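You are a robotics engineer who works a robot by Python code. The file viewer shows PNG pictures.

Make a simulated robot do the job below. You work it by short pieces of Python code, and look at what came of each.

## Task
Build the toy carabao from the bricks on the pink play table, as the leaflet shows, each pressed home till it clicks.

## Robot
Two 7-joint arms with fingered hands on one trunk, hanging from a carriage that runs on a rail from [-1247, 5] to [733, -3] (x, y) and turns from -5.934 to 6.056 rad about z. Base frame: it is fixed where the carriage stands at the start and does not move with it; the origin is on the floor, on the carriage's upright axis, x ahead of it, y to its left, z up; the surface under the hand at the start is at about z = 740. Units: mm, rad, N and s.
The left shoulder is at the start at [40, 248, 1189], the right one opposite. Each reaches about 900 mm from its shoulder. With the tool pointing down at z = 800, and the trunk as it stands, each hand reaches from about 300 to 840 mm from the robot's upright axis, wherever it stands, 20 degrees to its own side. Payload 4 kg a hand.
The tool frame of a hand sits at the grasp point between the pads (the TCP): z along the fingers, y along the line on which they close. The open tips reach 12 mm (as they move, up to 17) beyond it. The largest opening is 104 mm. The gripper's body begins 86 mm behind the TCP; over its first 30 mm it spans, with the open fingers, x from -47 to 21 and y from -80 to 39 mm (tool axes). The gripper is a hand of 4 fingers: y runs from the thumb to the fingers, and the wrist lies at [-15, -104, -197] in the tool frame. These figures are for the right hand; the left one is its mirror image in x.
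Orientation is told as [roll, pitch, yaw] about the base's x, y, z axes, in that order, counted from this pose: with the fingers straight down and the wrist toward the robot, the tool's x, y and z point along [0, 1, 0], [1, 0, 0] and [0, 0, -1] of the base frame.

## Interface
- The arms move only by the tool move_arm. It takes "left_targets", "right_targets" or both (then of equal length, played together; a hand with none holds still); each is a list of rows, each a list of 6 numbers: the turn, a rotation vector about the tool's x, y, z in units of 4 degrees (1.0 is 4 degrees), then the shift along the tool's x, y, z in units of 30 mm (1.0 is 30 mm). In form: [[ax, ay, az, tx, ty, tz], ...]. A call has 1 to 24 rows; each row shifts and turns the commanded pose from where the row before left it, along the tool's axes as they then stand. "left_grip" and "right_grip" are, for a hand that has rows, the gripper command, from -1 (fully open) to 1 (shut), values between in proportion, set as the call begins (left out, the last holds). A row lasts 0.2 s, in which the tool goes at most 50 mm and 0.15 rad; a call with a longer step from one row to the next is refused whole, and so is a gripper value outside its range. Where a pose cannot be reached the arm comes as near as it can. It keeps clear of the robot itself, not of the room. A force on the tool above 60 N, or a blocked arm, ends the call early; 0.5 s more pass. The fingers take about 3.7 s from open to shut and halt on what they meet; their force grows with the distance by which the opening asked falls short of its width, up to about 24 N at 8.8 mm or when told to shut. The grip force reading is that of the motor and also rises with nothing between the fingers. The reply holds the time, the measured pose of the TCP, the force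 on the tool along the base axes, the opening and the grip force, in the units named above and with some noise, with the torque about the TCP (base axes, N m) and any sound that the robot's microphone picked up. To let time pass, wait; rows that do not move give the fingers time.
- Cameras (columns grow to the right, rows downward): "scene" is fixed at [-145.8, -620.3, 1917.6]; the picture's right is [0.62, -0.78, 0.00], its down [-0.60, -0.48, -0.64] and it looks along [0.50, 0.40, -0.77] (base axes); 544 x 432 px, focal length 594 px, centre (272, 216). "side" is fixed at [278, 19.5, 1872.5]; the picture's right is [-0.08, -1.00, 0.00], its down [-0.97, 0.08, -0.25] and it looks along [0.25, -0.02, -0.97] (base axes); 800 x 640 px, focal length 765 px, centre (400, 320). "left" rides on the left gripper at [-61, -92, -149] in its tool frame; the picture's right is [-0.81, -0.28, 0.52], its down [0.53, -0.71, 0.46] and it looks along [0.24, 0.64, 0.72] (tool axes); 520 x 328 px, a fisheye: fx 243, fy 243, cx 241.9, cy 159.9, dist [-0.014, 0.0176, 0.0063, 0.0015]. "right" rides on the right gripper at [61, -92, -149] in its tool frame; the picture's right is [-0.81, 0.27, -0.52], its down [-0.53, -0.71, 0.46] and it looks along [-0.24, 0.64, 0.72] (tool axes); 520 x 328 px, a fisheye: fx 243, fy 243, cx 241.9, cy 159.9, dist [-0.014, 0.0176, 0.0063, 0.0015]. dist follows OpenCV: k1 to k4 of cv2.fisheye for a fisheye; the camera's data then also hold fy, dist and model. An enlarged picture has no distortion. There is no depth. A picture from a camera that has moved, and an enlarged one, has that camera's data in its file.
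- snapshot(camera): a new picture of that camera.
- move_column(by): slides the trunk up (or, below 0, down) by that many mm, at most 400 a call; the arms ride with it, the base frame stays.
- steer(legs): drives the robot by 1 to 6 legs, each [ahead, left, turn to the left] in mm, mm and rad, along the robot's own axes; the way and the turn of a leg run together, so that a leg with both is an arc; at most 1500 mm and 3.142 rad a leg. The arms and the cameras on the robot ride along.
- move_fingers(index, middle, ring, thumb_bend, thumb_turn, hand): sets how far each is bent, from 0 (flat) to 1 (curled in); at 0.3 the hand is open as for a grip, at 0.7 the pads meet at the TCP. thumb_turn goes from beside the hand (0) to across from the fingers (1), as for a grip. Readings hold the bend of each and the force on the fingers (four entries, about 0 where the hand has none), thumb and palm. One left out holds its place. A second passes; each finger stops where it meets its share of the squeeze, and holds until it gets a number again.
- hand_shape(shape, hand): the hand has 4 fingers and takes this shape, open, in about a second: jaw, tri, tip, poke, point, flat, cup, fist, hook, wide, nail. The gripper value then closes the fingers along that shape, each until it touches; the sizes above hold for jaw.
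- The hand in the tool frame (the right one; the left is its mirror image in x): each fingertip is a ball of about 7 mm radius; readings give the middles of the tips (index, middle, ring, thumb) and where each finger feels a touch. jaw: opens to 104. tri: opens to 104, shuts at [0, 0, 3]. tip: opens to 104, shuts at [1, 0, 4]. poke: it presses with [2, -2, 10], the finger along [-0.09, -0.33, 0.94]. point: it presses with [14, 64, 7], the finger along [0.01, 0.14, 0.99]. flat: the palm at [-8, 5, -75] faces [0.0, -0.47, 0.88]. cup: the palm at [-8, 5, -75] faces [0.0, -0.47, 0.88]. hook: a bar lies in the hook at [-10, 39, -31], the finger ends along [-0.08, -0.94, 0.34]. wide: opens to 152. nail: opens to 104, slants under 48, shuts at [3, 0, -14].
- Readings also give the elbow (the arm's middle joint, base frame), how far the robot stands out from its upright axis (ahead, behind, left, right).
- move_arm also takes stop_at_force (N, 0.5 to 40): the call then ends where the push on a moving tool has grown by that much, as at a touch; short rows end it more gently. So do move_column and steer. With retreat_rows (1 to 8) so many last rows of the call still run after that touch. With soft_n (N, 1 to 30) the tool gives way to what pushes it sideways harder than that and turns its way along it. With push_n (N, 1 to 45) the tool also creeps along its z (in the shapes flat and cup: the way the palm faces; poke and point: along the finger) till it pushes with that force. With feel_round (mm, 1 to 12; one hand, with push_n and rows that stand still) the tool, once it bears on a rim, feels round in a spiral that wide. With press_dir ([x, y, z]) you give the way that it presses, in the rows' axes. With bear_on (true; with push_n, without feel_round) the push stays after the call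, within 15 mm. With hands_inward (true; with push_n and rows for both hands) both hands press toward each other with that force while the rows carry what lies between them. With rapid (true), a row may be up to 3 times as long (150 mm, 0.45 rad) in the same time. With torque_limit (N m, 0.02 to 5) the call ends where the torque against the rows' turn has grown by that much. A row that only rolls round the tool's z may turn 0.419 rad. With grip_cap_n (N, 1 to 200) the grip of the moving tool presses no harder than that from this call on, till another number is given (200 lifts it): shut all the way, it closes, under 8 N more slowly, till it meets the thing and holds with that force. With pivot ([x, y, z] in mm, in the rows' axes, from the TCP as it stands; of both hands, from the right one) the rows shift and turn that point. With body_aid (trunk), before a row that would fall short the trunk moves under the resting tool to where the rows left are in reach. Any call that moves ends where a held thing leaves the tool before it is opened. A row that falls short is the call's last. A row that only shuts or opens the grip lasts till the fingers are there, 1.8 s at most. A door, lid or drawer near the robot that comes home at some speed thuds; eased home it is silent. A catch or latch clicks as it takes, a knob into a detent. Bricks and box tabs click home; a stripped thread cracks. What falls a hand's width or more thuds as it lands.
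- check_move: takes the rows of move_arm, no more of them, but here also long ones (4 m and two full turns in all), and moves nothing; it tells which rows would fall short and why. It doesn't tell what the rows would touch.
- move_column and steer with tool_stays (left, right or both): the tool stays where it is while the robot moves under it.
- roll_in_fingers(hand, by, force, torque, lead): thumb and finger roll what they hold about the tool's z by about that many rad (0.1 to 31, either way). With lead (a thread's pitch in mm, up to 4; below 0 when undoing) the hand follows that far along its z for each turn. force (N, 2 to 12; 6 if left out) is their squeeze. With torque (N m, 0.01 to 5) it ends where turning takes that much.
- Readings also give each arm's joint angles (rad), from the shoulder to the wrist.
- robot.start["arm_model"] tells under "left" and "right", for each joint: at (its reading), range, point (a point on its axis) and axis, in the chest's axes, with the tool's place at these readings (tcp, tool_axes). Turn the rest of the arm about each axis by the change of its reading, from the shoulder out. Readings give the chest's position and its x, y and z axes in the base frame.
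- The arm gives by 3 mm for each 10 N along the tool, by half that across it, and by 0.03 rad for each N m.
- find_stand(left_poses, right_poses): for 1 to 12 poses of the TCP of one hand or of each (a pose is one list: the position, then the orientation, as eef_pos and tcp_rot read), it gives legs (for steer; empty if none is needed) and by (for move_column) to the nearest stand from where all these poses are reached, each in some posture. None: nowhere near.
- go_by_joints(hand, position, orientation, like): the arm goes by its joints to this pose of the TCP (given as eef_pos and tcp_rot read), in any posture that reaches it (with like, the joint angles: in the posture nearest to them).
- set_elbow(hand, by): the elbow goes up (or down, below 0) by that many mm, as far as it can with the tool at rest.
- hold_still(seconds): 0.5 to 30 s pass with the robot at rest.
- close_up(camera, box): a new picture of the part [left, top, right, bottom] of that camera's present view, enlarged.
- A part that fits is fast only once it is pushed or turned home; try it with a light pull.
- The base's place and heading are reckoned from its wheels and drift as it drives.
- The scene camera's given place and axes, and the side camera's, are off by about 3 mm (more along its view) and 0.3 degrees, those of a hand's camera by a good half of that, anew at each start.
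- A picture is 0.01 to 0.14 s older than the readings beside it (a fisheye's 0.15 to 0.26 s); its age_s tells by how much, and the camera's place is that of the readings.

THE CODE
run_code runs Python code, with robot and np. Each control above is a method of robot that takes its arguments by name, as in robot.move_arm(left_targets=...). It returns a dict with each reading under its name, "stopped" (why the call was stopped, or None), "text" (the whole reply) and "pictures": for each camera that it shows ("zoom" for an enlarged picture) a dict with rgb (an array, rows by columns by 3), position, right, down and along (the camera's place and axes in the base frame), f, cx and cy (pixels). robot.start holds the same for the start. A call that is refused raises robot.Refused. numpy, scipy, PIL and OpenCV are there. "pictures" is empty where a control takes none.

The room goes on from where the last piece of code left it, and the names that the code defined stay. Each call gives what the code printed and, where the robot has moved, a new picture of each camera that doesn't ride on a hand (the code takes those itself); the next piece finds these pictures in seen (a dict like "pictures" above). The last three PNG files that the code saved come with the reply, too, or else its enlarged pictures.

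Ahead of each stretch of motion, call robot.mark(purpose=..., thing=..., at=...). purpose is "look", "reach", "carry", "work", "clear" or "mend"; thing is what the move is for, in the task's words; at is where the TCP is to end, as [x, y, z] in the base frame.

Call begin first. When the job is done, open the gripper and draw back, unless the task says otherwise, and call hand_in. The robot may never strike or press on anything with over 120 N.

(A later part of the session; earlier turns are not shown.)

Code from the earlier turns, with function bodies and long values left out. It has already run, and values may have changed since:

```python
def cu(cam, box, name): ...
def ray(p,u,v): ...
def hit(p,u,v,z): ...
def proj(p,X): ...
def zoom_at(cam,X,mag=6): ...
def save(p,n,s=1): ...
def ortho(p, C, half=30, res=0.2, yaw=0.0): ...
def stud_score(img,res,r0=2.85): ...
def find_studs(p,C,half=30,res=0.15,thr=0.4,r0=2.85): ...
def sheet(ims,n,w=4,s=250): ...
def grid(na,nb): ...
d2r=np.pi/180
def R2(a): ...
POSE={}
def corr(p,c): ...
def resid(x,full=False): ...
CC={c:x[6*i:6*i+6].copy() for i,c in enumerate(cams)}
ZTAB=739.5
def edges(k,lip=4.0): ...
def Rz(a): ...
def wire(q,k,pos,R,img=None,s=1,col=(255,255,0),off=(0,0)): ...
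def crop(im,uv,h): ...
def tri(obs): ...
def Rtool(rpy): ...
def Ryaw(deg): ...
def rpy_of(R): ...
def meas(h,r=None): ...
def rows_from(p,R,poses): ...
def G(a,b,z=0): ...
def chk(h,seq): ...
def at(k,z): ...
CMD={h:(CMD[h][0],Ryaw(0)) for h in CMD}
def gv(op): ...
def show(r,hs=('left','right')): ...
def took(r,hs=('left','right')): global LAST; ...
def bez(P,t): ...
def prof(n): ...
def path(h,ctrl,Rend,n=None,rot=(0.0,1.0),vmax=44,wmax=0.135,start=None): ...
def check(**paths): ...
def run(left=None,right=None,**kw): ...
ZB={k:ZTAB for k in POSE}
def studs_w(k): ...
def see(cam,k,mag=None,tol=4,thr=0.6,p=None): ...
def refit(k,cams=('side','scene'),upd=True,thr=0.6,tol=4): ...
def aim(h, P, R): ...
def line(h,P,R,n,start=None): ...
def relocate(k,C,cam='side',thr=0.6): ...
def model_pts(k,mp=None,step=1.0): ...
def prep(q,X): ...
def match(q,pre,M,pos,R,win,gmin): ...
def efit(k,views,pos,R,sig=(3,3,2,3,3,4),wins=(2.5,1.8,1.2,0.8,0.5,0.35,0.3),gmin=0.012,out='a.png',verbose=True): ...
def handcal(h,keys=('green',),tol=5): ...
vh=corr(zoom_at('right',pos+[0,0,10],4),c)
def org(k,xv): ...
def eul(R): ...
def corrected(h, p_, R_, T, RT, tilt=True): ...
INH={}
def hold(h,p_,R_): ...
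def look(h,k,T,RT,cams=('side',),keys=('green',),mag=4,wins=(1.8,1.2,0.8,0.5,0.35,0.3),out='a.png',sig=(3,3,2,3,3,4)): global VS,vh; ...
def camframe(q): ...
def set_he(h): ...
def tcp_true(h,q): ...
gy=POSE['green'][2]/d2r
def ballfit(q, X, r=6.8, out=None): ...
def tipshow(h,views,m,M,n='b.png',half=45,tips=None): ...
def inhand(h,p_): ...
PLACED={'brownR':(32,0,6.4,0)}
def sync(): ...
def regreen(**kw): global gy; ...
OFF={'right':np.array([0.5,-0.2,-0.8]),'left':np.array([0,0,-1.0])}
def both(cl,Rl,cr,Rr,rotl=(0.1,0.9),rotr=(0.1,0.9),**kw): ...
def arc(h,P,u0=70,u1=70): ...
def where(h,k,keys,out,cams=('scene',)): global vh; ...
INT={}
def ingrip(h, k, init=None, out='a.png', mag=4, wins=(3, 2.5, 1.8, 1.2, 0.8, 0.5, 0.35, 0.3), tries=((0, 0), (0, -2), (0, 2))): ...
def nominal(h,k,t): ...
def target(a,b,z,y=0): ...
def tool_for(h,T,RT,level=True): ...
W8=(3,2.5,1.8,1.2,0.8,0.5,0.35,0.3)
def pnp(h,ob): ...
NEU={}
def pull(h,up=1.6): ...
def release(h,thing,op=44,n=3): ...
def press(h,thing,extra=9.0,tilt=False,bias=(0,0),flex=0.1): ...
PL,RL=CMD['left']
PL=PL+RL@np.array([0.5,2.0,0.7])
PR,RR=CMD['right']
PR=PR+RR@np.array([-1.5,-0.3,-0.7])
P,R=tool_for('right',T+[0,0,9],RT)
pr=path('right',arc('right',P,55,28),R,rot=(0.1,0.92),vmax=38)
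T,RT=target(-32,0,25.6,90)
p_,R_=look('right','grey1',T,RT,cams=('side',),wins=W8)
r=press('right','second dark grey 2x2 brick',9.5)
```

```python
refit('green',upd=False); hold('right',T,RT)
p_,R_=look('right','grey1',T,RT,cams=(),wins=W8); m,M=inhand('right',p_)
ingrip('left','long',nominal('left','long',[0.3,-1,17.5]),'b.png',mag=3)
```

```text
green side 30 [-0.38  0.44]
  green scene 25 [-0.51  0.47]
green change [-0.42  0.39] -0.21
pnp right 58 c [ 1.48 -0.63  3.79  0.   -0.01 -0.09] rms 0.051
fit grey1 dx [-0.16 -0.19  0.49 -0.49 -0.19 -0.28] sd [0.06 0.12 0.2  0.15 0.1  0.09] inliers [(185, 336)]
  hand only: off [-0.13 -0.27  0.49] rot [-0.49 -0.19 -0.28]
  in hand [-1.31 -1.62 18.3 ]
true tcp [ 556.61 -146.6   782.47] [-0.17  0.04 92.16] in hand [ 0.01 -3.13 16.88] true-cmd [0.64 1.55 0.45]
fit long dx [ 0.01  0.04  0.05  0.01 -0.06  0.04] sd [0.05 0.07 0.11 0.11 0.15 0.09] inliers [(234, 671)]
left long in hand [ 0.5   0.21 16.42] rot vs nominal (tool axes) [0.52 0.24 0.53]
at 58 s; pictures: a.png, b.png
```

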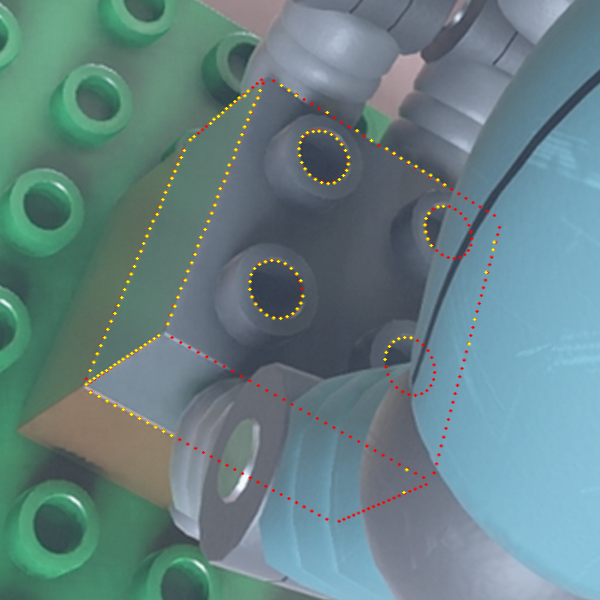

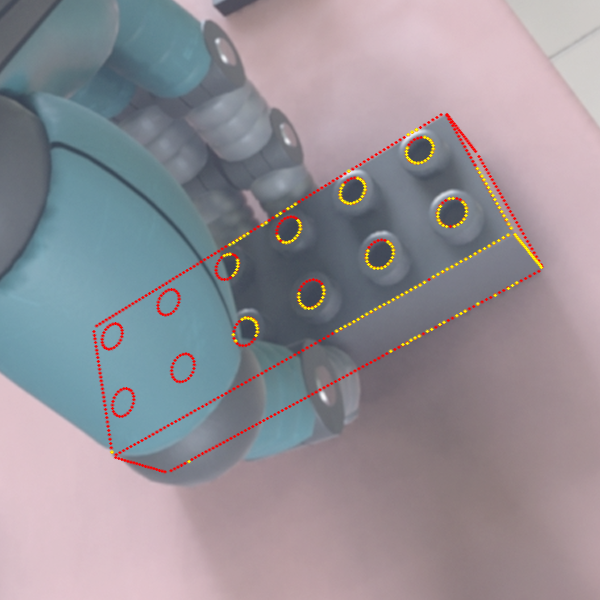

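```python
PLACED['grey1']=(-32,0,25.6,90); sync()
NEU['right']=(NEU['right'][0]+[0,0,1.4],NEU['right'][1])
release('right','second dark grey 2x2 brick',52)
regreen()
def on(k,a,b,z): return np.r_[POSE[k][:2]+R2(POSE[k][2])@[a,b],ZB[k]+z]
OFF['right']=np.array([0.4,0.6,-0.5])
PR=on('slope2',-2.5,0,18)-OFF['right']; RR=Ryaw(POSE['slope2'][2]/d2r+90)
INT['left']=(np.array([0.5,0.3,17.0]),INT['left'][1]); INH['left']=INT['left']
T,RT=target(0,0,44.8); P,R=tool_for('left',T+[0,0,9.5],RT); print(P,rpy_of(R)/d2r)
robot.mark(purpose='carry',thing='dark grey 2x6 brick (left hand; the right reaches for the 2x2 slope)',at=(P-[0,0,9.5]).tolist())
pl,pr=both(arc('left',P,75,35),R,arc('right',PR,45,75),RR,rotl=(0.1,0.88),rotr=(0.12,0.8))
pr=path('right',arc('right',PR,45,75),RR,rot=(0.12,0.8))
print(len(pl),len(pr))
if check(left=pl,right=pr): run(left=pl,right=pr)
```

```text
t 59.1 stopped: None
right pos [555.3, -148.5, 783.6] rot [ 0.   -0.11 91.96] F [-0.7, 0.7, 0.3] T [-0.02, -0.04, 0.0] gap 51.9 ff 0.0 [0.0, 0.1, 0.1, 0.1, 0.0, 0.1] 
   tips [[8.9, 33.1, 4.4], [-8.8, 32.6, 4.5], [-24.8, -7.1, -55.3], [-0.1, -33.8, 3.4]] q [0.927, 0.642, -1.131, 1.307, 1.676, -1.162, -1.187]
  * left_mean force : [-0.21, -0.08, -0.02]
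  * left_touch : [[-9.3, 15.1, 4.9], [7.9, 15.3, 3.5], None, [0.0, -15.4, 3.0]]
  * right_mean force : [0.0, 0.29, 0.35]
  * right joints allow a turn about the tool's z of : [3.84, -1.92]
    right meas-cmd [-0.67 -0.35  1.58] [ 0.11  0.   -0.19]
  green side 28 [-0.69  0.13]
  green scene 24 [-0.7   0.22]
green change [-0.69  0.1 ] -0.22
[ 588.45 -147.71  810.  ] [  0.     0.   -86.86]
20 20
check: 20 rows; every row is in reach
t 63.7 stopped: None
left pos [589.5, -147.5, 809.0] rot [  0.34   0.   -87.15] F [-0.6, -0.2, 0.6] T [0.01, 0.0, -0.02] gap 24.1 ff 24.8 [12.0, 11.7, 0.0, 0.1, 23.5, 0.1] 
   tips [[-8.3, 19.6, 3.8], [9.1, 20.3, 4.0], [24.9, -4.2, -65.1], [0.7, -20.1, 3.2]] q [1.234, -0.094, -1.517, 0.703, 1.794, -0.916, -0.925]
right pos [570.7, -334.0, 758.4] rot [ 0.34  0.   18.68] F [-0.1, 0.2, 0.4] T [0.03, -0.01, -0.03] gap 51.9 ff 0.1 [0.1, 0.1, 0.0, 0.0, 0.0, 0.1] 
   tips [[8.9, 33.1, 4.4], [-8.8, 32.6, 4.5], [-24.8, -7.1, -55.3], [-0.1, -33.8, 3.4]] q [0.717, 1.061, -1.093, 1.602, 1.005, -0.663, 0.271]
  * left_touch : [[-8.2, 14.3, 3.9], [9.0, 14.6, 4.3], None, [0.9, -16.1, 2.5]]
  * left joints allow a turn about the tool's z of : [0.175, -2.094]
  * right joints allow a turn about the tool's z of : [3.316, -2.094]
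    left meas-cmd [ 1.05  0.21 -1.  ] [ 0.02 -0.34 -0.28]
    right meas-cmd [-1.09 -0.26  0.4 ] [0.33 0.11 0.39]
at 64 s; pictures: scene, side, 414_zoom.png, 415_zoom.png
```

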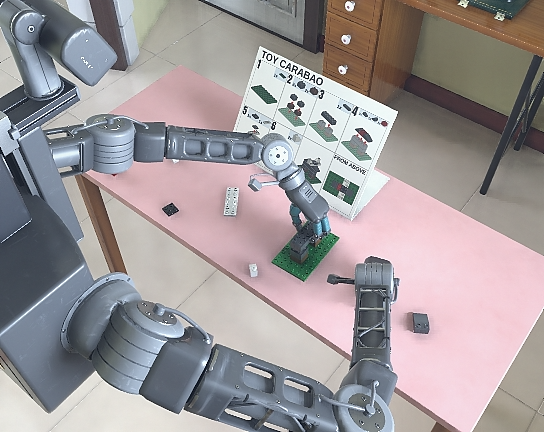

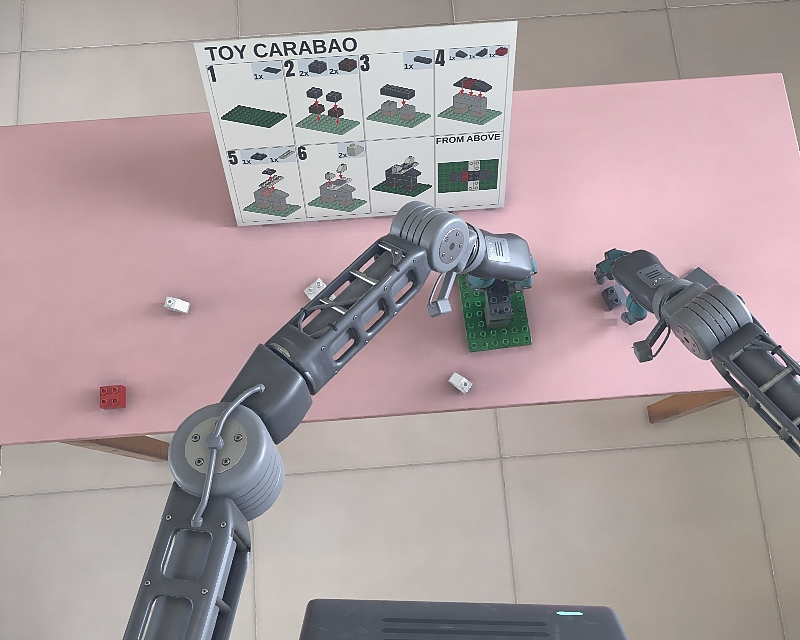

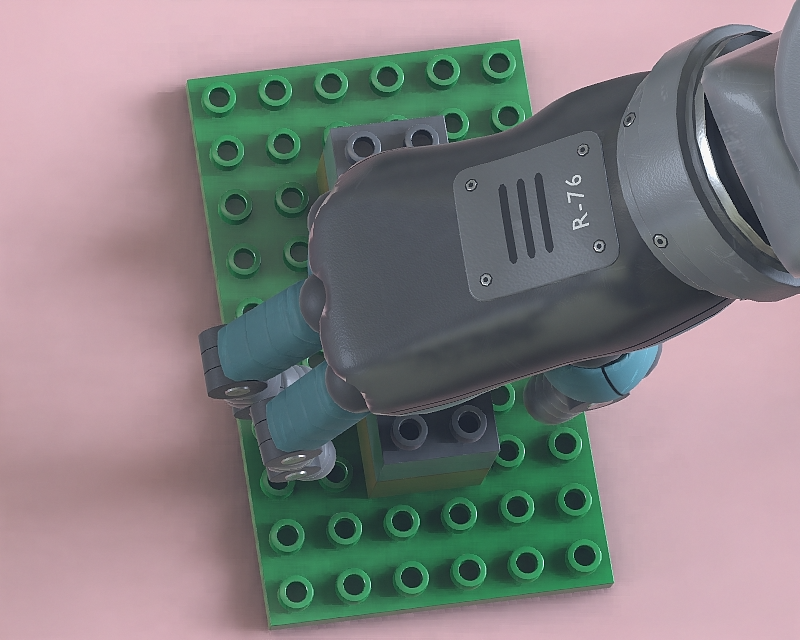

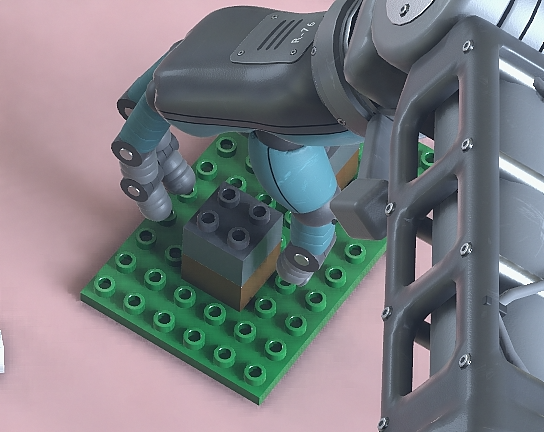

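```python
regreen(); T,RT=target(0,0,44.8)
p_,R_=look('left','long',T,RT,cams=('side','scene'),wins=W8,mag=3); m,M=inhand('left',p_)
for k in('grey1','grey2'):
    a_,b_,_=efit(k,[VS[1],vh],np.r_[POSE[k][:2],ZB[k]],Rz(POSE[k][2]),sig=(.05,.05,2,.2,.2,.2),wins=(0.8,0.5,0.3),out=None)
```

```text
green side 26 [-0.03  0.09]
  green scene 38 [-0.21 -0.48]
green change [-0.03  0.04] -0.02
pnp left 55 c [ 1.   -0.94  1.01 -0.27  0.43  0.05] rms 0.104
fit long dx [-1.41  1.99  1.5   0.74  1.08 -0.18] sd [0.07 0.06 0.12 0.08 0.16 0.09] inliers [(232, 671)]
  hand only: off [0.38 2.09 9.21] rot [ 1.27  0.53 -0.44]
fit long dx [-0.1   0.19  0.51 -0.92 -0.22 -0.13] sd [0.02 0.02 0.03 0.07 0.05 0.02] inliers [(157, 671), (317, 720), (374, 720)]
  all: off [0.32 2.13 9.72] rot [ 0.35  0.31 -0.57]
  in hand [-1.04 -1.93 14.98]
true tcp [ 587.32 -145.79  810.04] [ -0.06   0.48 -87.19] in hand [ 1.16  0.02 16.02] true-cmd [-1.13  1.93  0.04]
fit grey1 dx [-0.02 -0.11  0.44  0.1   0.13 -0.18] sd [0.02 0.02 0.04 0.1  0.1  0.06] inliers [(136, 336), (79, 287)]
fit grey2 dx [-0.   -0.   -0.12 -0.01 -0.09 -0.09] sd [0.04 0.03 0.08 0.17 0.16 0.14] inliers [(26, 336), (37, 336)]
at 64 s; pictures: a.png
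```

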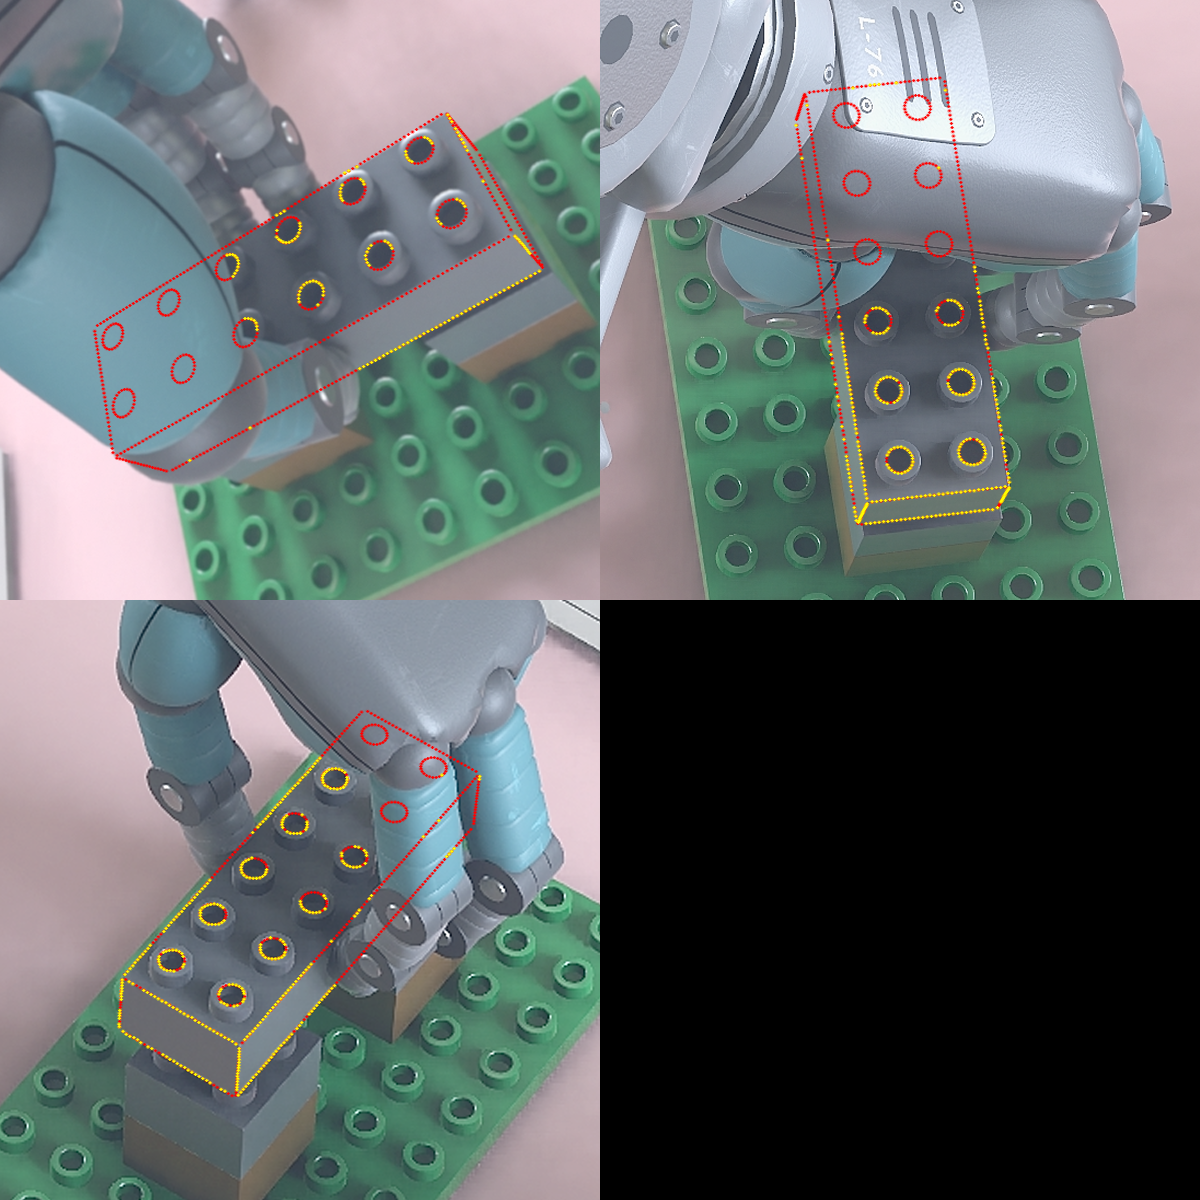

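```python
ims=[]
for cam,mag in(('scene',10),('left',6),('side',12)):
    p=zoom_at(cam,G(-40,0,25),mag); ims.append((cam,(255*(p['rgb']/255.)**0.7).astype(np.uint8)))
p=zoom_at('right',G(0,-16,25),4); ims.append(('right',(255*(p['rgb']/255.)**0.7).astype(np.uint8)))
sheet(ims,'a.png',2,650)
for k in('brownL','grey1'):
    a_,b_,_=efit(k,VS,np.r_[POSE[k][:2],ZB[k]],Rz(POSE[k][2]),sig=(.1,.1,2,1,1,.2),wins=(0.8,0.5,0.3),out='b.png')
```

```text
fit brownL dx [ 0.13  0.02 -0.07 -0.03  0.21  0.03] sd [0.02 0.01 0.05 0.08 0.11 0.06] inliers [(173, 336), (146, 336)]
fit grey1 dx [ 0.13  0.01  0.06 -0.04 -0.06 -0.06] sd [0.02 0.02 0.06 0.11 0.12 0.06] inliers [(132, 336), (132, 336)]
at 64 s; pictures: a.png, b.png
```

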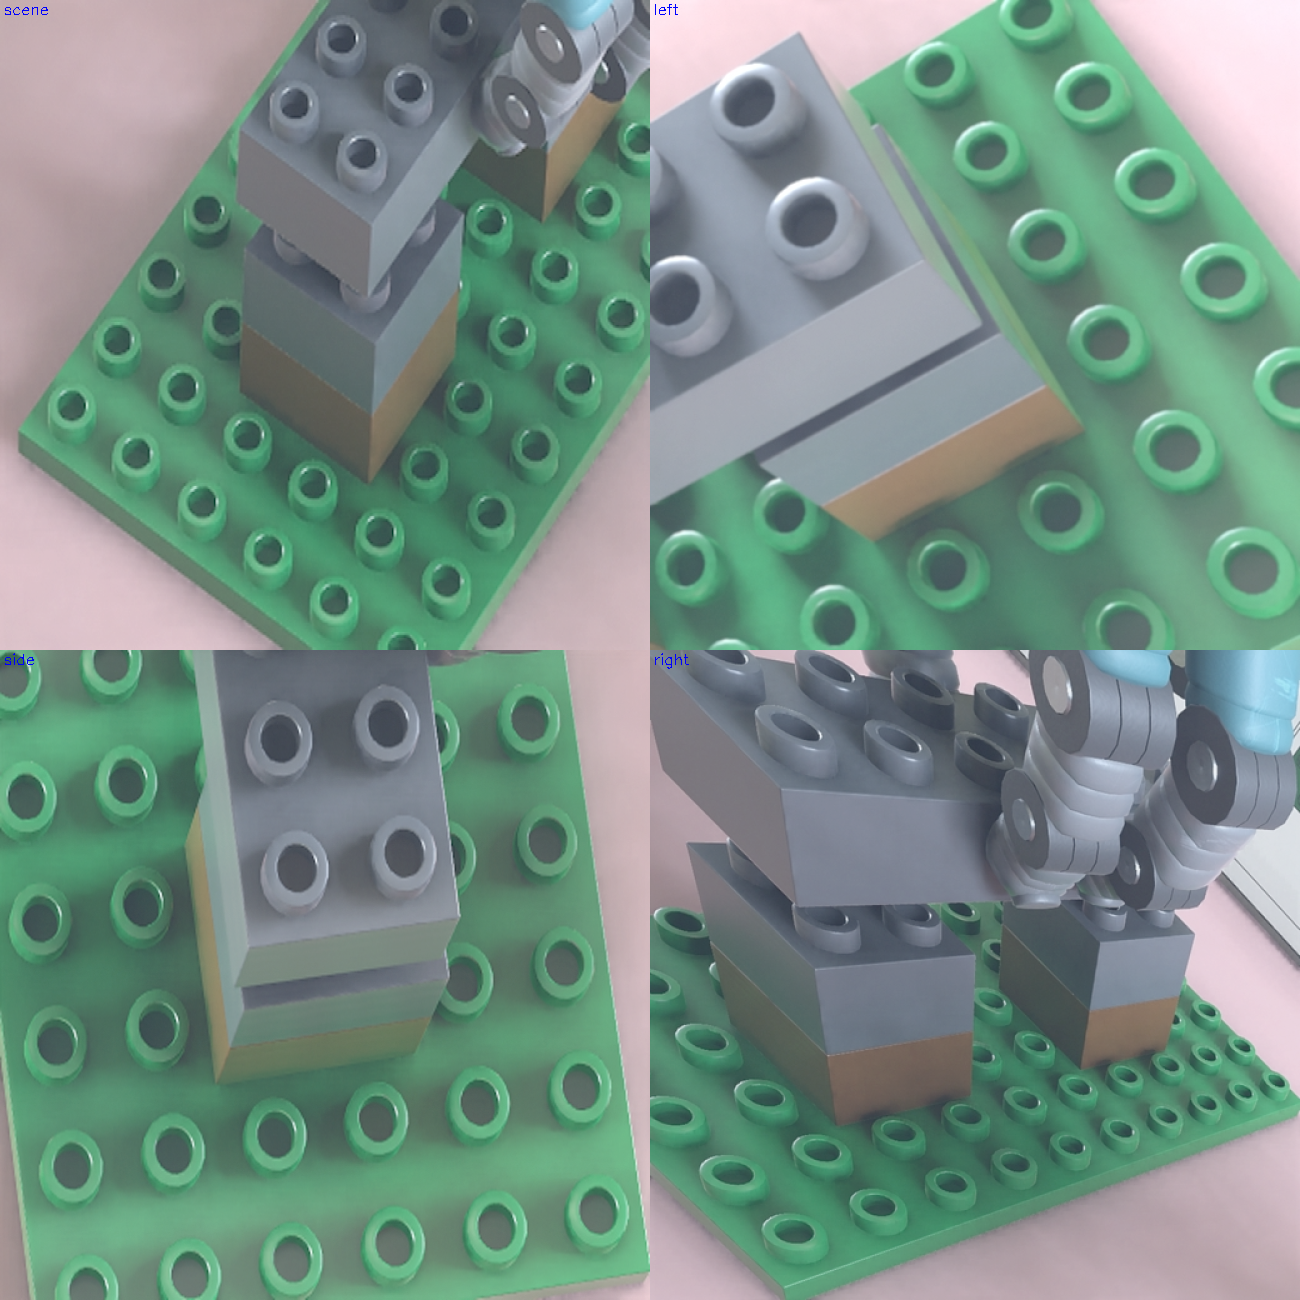

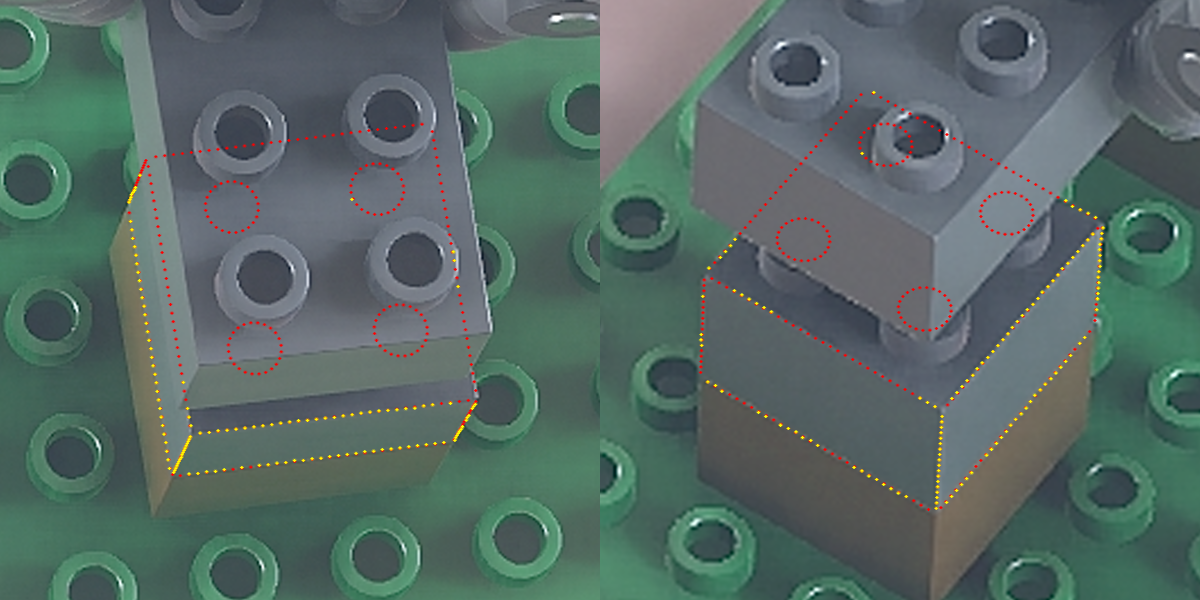

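```python
r=press('left','dark grey 2x6 brick',14,flex=0.15)
```

```text
t 66.1 stopped: None
left pos [588.7, -149.5, 799.3] rot [  0.29  -0.17 -86.29] F [-2.5, 4.1, 23.0] T [0.07, 0.03, -0.02] gap 23.1 ff 24.4 [11.7, 11.7, 0.0, 0.1, 28.0, 0.0] 
   tips [[-8.9, 18.0, 4.1], [8.1, 19.4, 3.8], [24.9, -4.2, -65.1], [-0.1, -21.5, 2.9]] q [1.21, -0.105, -1.511, 0.689, 1.78, -0.892, -0.925]
  * left_touch : [[-9.1, 14.5, 4.0], [7.5, 14.8, 2.9], None, [0.0, -16.8, 4.1]]
  * left joints allow a turn about the tool's z of : [0.175, -0.349]
  * heard : click
    left meas-cmd [ 2.49 -1.08 13.02] [-0.15 -0.3   0.  ]
at 66 s; pictures: scene, side
```

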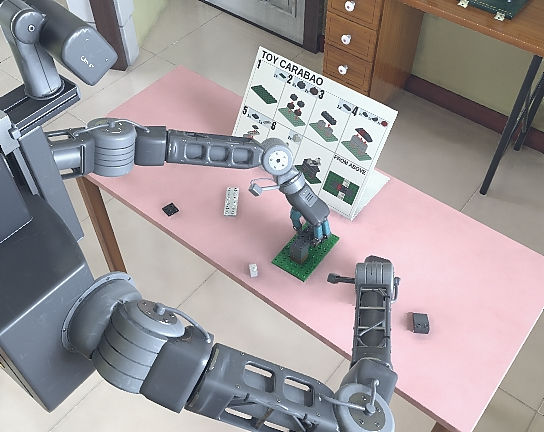

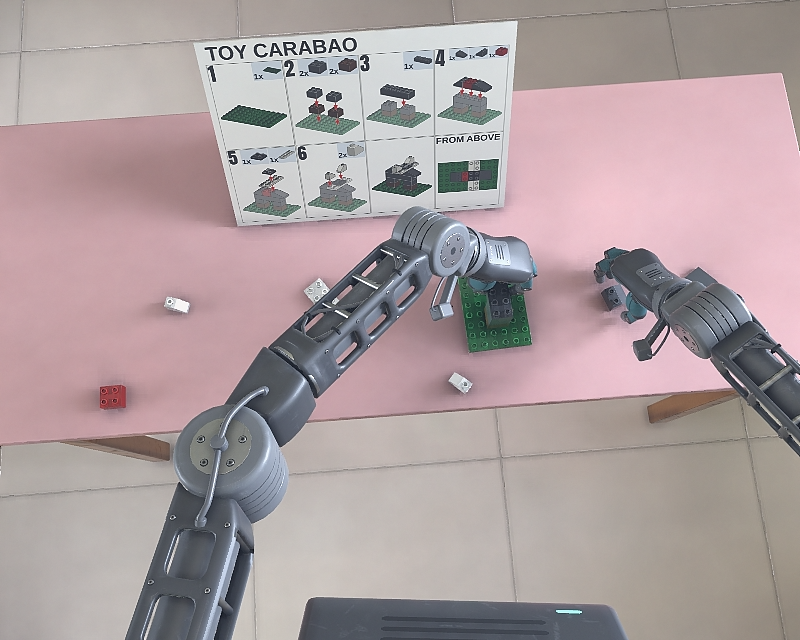

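```python
regreen(); T,RT=target(0,0,44.8); hold('left',T+[0,0,0.5],RT)
p_,R_=look('left','long',T,RT,cams=('side','scene'),wins=W8,mag=3); m,M=inhand('left',p_)
save(zoom_at('right',G(0,-16,45),4),'b.png',1.5)
```

```text
green side 24 [-0.42 -0.08]
  green scene 32 [-0.43 -0.17]
green change [-0.42 -0.16] -0.09
pnp left 58 c [ 0.9  -0.84  0.36 -0.31  0.4   0.09] rms 0.118
fit long dx [ 0.12  0.21 -0.48  1.94  0.01  0.21] sd [0.05 0.06 0.11 0.09 0.13 0.06] inliers [(232, 671)]
  hand only: off [0.12 0.53 0.02] rot [1.94 0.01 0.21]
fit long dx [-0.07 -0.24  0.05 -1.88  0.05 -0.24] sd [0.02 0.02 0.03 0.07 0.05 0.03] inliers [(123, 671), (298, 720), (329, 720)]
  all: off [ 0.04 -0.03  0.06] rot [ 0.06  0.06 -0.03]
  in hand [-0.91 -1.67 14.93]
true tcp [ 587.13 -148.62  799.31] [  0.14   0.17 -86.39] in hand [ 0.64 -0.6  14.95] true-cmd [ 0.93 -0.2  13.03]
at 66 s; pictures: a.png, b.png
```

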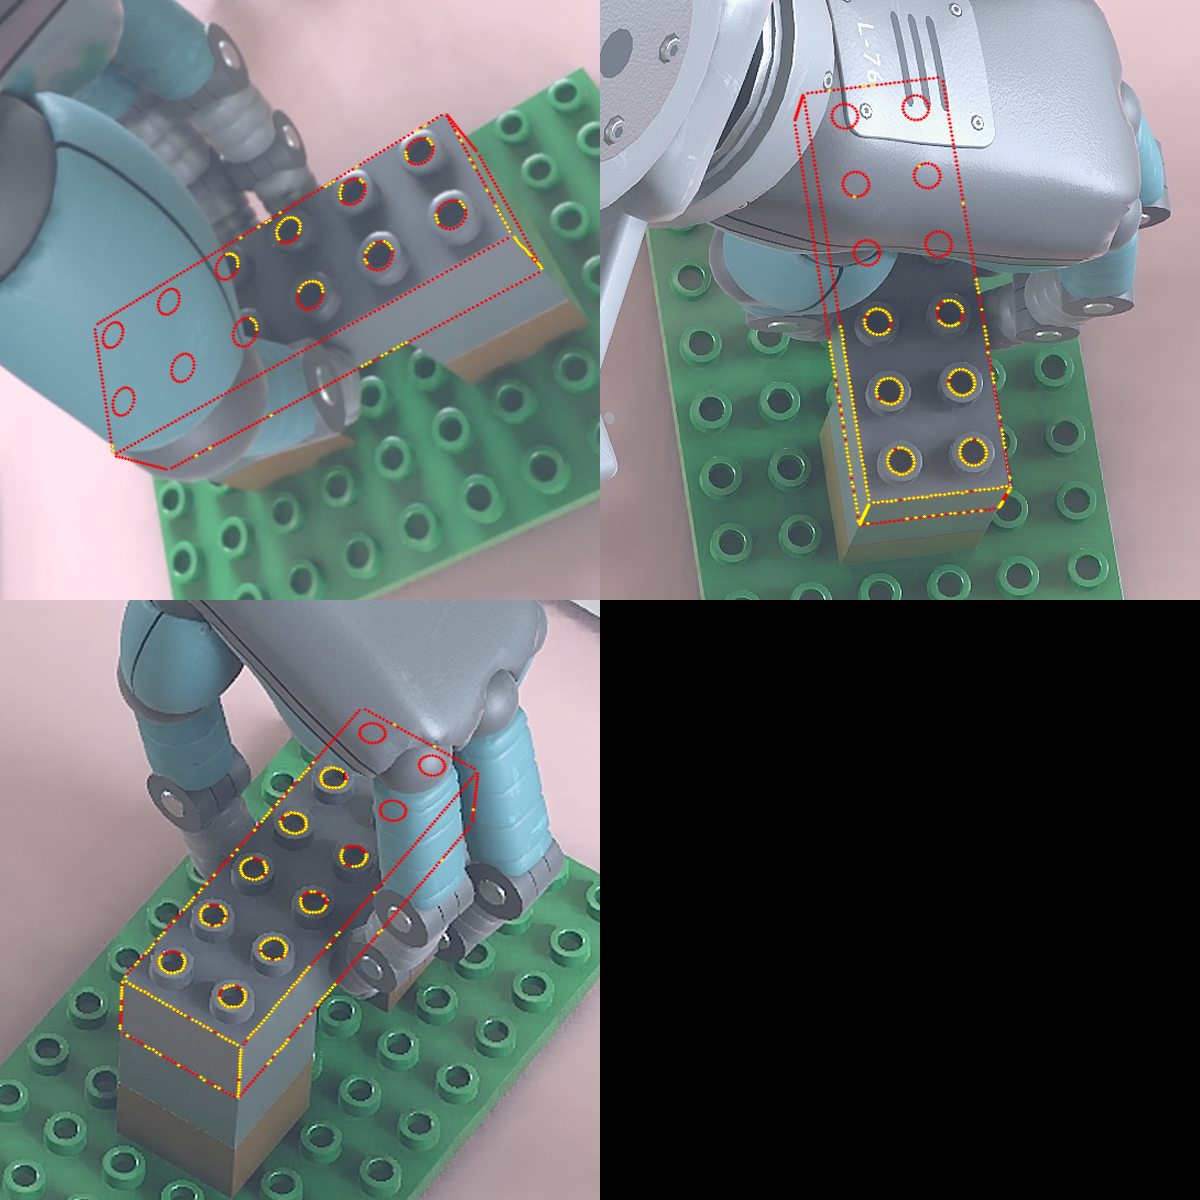

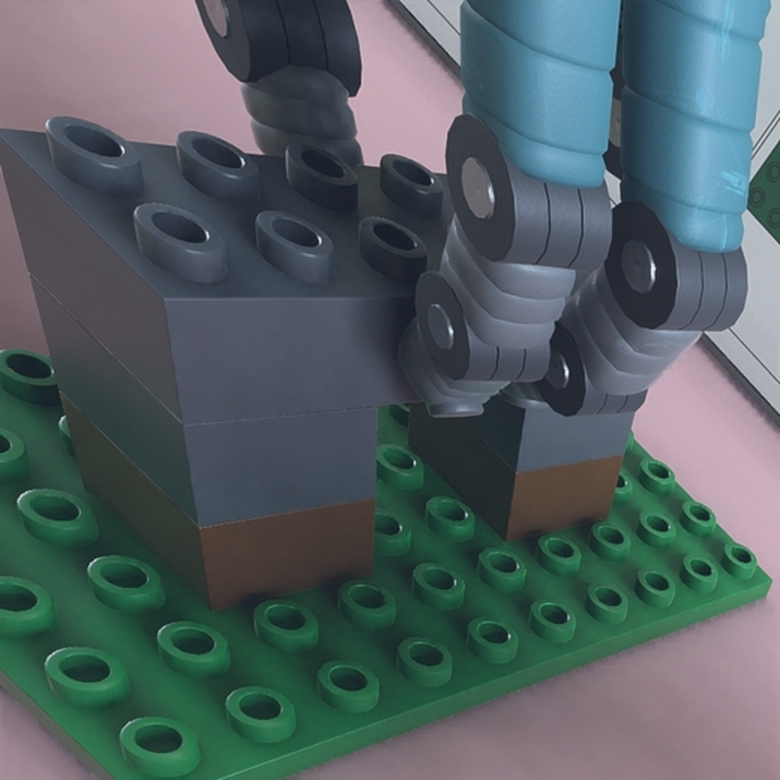

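```python
PLACED['long']=(0,0,44.8,0); sync()
c,m,M=where('right','slope2',('slope2','green'),'b.png',('side',))
r=pull('left',1.6)
```

```text
pnp right 64 c [ 0.77  0.18  2.22 -0.1   0.05 -0.14] rms 0.11
true tcp [ 574.05 -332.84  757.58] [ 0.07 -0.18 18.6 ] in hand [-2.21 -1.92 18.07] true-cmd [ 2.25  0.9  -0.42]
t 67.2 stopped: None
left pos [587.1, -148.9, 803.4] rot [  0.11   0.11 -86.34] F [-0.6, -0.7, -0.8] T [0.0, 0.0, 0.03] gap 22.3 ff 23.9 [11.3, 11.0, 0.0, 0.0, 22.2, 0.2] 
   tips [[-9.3, 18.4, 4.0], [7.5, 19.0, 4.0], [24.9, -4.2, -65.1], [-0.8, -21.7, 2.7]] q [1.216, -0.098, -1.508, 0.703, 1.77, -0.902, -0.908]
  * left_touch : [[-8.9, 15.4, 4.0], [9.5, 14.6, 4.3], None, [-0.1, -16.6, 2.8]]
  * left joints allow a turn about the tool's z of : [0.175, -2.094]
    left meas-cmd [-1.05  0.93  1.52] [ 0.12 -0.11 -0.06]
at 67 s; pictures: scene, side, b.png
```

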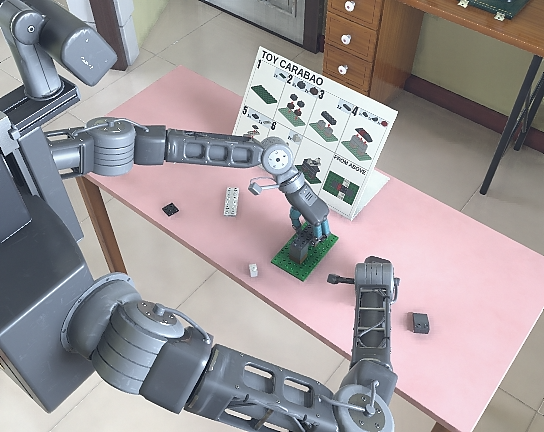

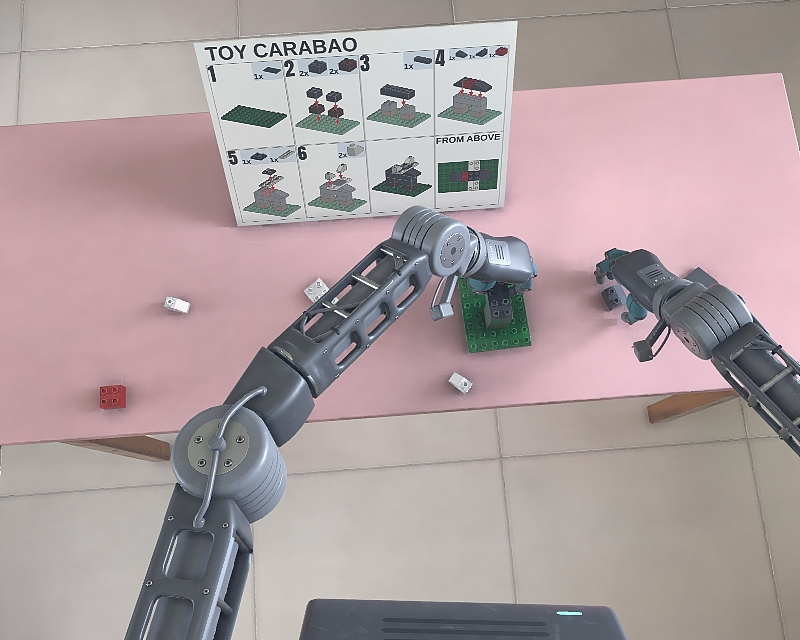

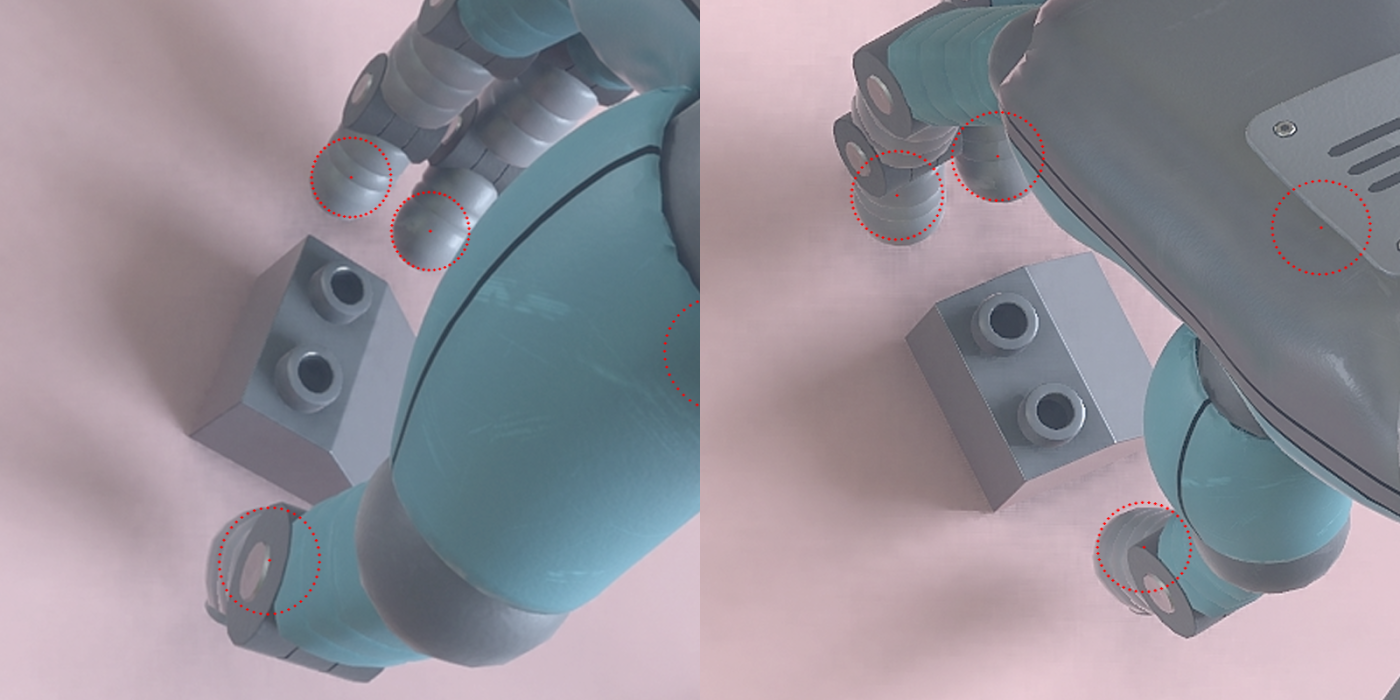

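```python
def lifted(k):
    # 6-dof pose of the green plate and of piece k from the fixed cameras; k's offset in the plate's own axes
    vg=[corr(zoom_at(c_,G(0,0,20),5.5),CC[c_]) for c_ in('side','scene')]
    pg_,Rg,_=efit('green',vg,G(0,0,0),Rz(gy*d2r),out=None,wins=(2.5,1.5,0.8,0.5,0.3))
    a,b,z,y=PLACED[k]; p0=pg_+Rg@[a,b,z]; Rk=Rg@Rz(y*d2r)
    p1,R1,_=efit(k,vg,p0,Rk,wins=(1.5,0.8,0.5,0.3),out='a.png'); print('plate lift under piece',round(p0[2]-ZTAB-z,2),'| piece off its seat',Rg.T@(p1-p0),eul(R1@Rk.T))
lifted('long')
```

```text
fit green dx [-1.27  1.26  1.27  0.41  0.09  0.05] sd [0.01 0.01 0.02 0.02 0.02 0.01] inliers [(887, 2217), (1061, 2217)]
fit long dx [ 0.08 -0.08  0.17  0.04 -0.06  0.01] sd [0.02 0.02 0.04 0.07 0.06 0.03] inliers [(293, 720), (314, 720)]
plate lift under piece 1.27 | piece off its seat [ 0.08 -0.07  0.17] [ 0.04 -0.06  0.01]
at 67 s; pictures: a.png
```

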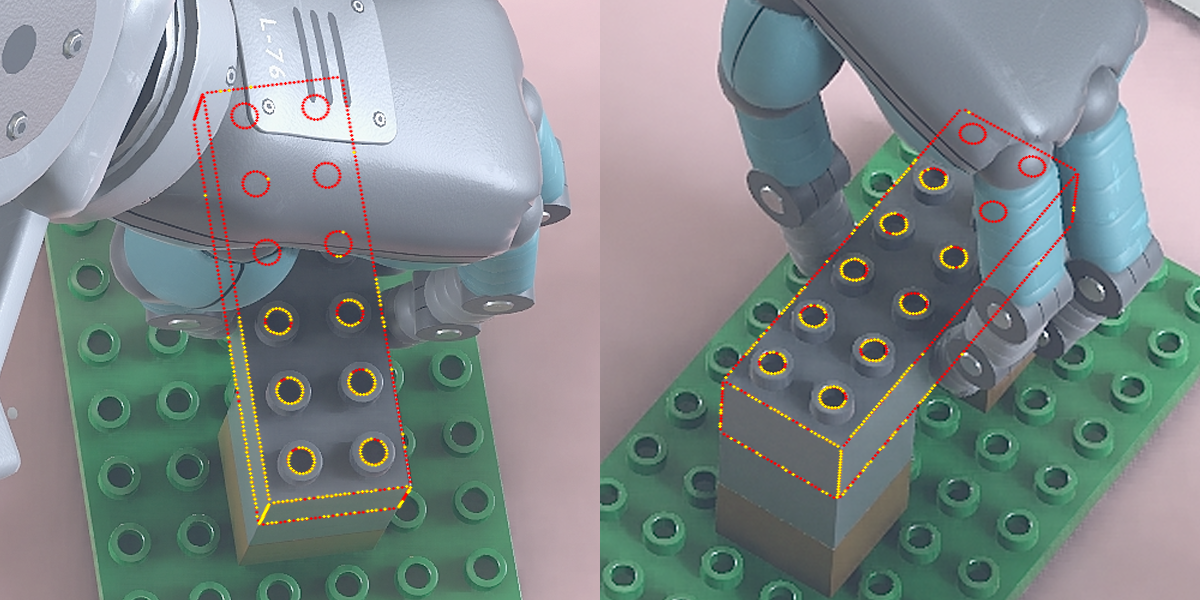

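```python
PL,RL=NEU['left']; PL=PL+[0,0,0.3]
PR,RR=CMD['right']; PR=PR+RR@np.array([0.3,-0.9,3.5])
robot.mark(purpose='reach',thing='dark grey 2x2 slope (right hand; the left lets go of the 2x6 brick)',at=PR.tolist())
r=run(left=[(PL,RL)]*7,right=[(PR,RR)]*7,right_grip=1.0,left_grip=gv(52))
```

```text
t 69.0 stopped: None
left pos [589.2, -148.8, 801.2] rot [  0.23   0.06 -86.4 ] F [-0.5, -0.1, 0.4] T [0.04, 0.0, 0.01] gap 52.3 ff 0.1 [0.0, 0.0, 0.0, 0.0, 0.2, 0.0] 
   tips [[-9.1, 33.2, 3.5], [8.0, 33.3, 4.1], [25.3, -7.5, -55.2], [0.5, -34.6, 3.5]] q [1.215, -0.105, -1.504, 0.686, 1.772, -0.906, -0.92]
right pos [570.0, -335.7, 755.2] rot [ 0.34 -0.11 18.68] F [1.3, -0.1, -0.2] T [0.02, -0.01, -0.01] gap 23.7 ff 24.0 [11.0, 10.9, 0.1, 0.0, 21.7, 0.0] 
   tips [[8.1, 19.5, 3.5], [-9.8, 18.4, 4.3], [-25.3, -7.0, -60.3], [0.4, -22.1, 3.3]] q [0.712, 1.061, -1.094, 1.6, 1.004, -0.658, 0.272]
  * left_mean force : [-0.11, 0.14, -0.42]
  * right_mean force : [0.12, -0.2, 0.14]
  * right_touch : [[7.4, 15.2, 3.6], [-9.1, 14.9, 4.2], None, [-0.4, -17.2, 3.1]]
  * left joints allow a turn about the tool's z of : [0.175, -2.094]
  * right joints allow a turn about the tool's z of : [3.316, -2.094]
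    left meas-cmd [1.05 1.03 0.62] [ 0.07 -0.23 -0.11]
    right meas-cmd [-0.85 -1.97  0.7 ] [0.36 0.   0.39]
at 69 s; pictures: scene, side
```

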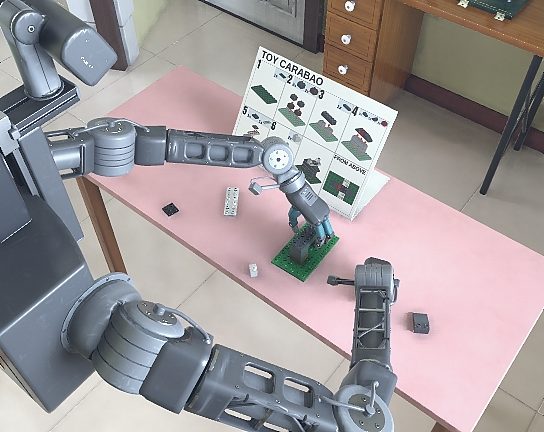

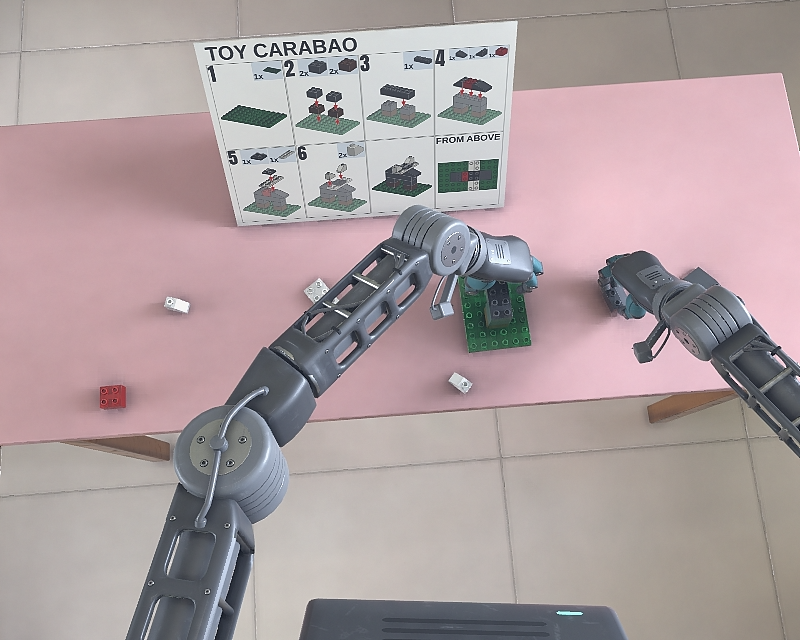

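```python
regreen()
ingrip('right','slope2',nominal('right','slope2',[-2.5,-2,14.6]),'a.png')
OFF['right']=np.array([0.6,1.2,1.0])
T,RT=target(32,0,64,0); P,R=tool_for('right',T+[0,0,9],RT); print(P,rpy_of(R)/d2r)
OFF['left']=np.array([-1.4,1.5,1.2])
PL=at('red',17.5)-OFF['left']; RL=Ryaw(POSE['red'][2]/d2r-90)
p0=CMD['right'][0]
pl,pr=both(arc('left',PL,40,80),RL,[p0+[0,0,60],p0+[0,0,110],p0+[0,0,110],P+[0,0,30],P+[0,0,28],P+[0,0,15],P],R,rotl=(0.1,0.88),rotr=(0.1,0.85))
print(np.array([np.r_[a[0],b[0]] for a,b in zip(pl,pr)]))
check(left=pl,right=pr)
```

```text
green side 23 [-0.43  0.5 ]
  green scene 33 [-0.45  0.29]
green change [-0.43  0.14] -0.46
fit slope2 dx [-0.03 -0.    0.03 -0.01  0.01 -0.02] sd [0.16 0.05 0.2  0.17 0.15 0.11] inliers [(164, 312)]
right slope2 in hand [-1.99 -2.14 14.83] rot vs nominal (tool axes) [ 0.86 -0.15  0.73]
[ 616.58 -145.78  826.33] [ 0.    0.   92.76]
[[ 588.15 -149.83  803.1   570.85 -333.73  755.6 ]
 [ 587.99 -148.96  812.86  570.85 -333.73  759.9 ]
 [ 585.11 -133.3   824.65  570.85 -333.72  768.96]
 [ 579.42 -102.32  830.03  570.88 -333.59  782.95]
 [ 572.12  -62.61  832.9   571.11 -332.66  800.63]
 [ 564.28  -19.92  834.38  572.02 -328.9   819.17]
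 [ 556.42   22.83  835.03  574.41 -319.08  835.08]
 [ 548.56   65.59  835.13  578.18 -303.57  845.22]
 [ 540.71  108.34  834.79  582.48 -285.92  850.75]
 [ 532.85  151.09  834.04  586.92 -267.68  853.7 ]
 [ 524.99  193.83  832.85  591.4  -249.26  855.13]
 [ 517.14  236.56  831.11  595.89 -230.79  855.51]
 [ 509.3   279.24  828.64  600.39 -212.32  855.06]
 [ 501.48  321.78  825.02  604.87 -193.92  853.8 ]
 [ 494.06  362.16  819.56  609.12 -176.44  851.63]
 [ 487.71  396.74  810.94  612.78 -161.39  848.3 ]
 [ 483.36  420.43  795.59  615.47 -150.33  842.95]
 [ 482.2   426.73  776.22  616.5  -146.13  835.25]
 [ 482.12  427.13  763.57  616.58 -145.79  829.73]
 [ 482.12  427.14  757.61  616.58 -145.78  827.12]
 [ 482.12  427.14  755.8   616.58 -145.78  826.33]]
check: 21 rows; every row is in reach
at 69 s; pictures: scene, side, a.png
```

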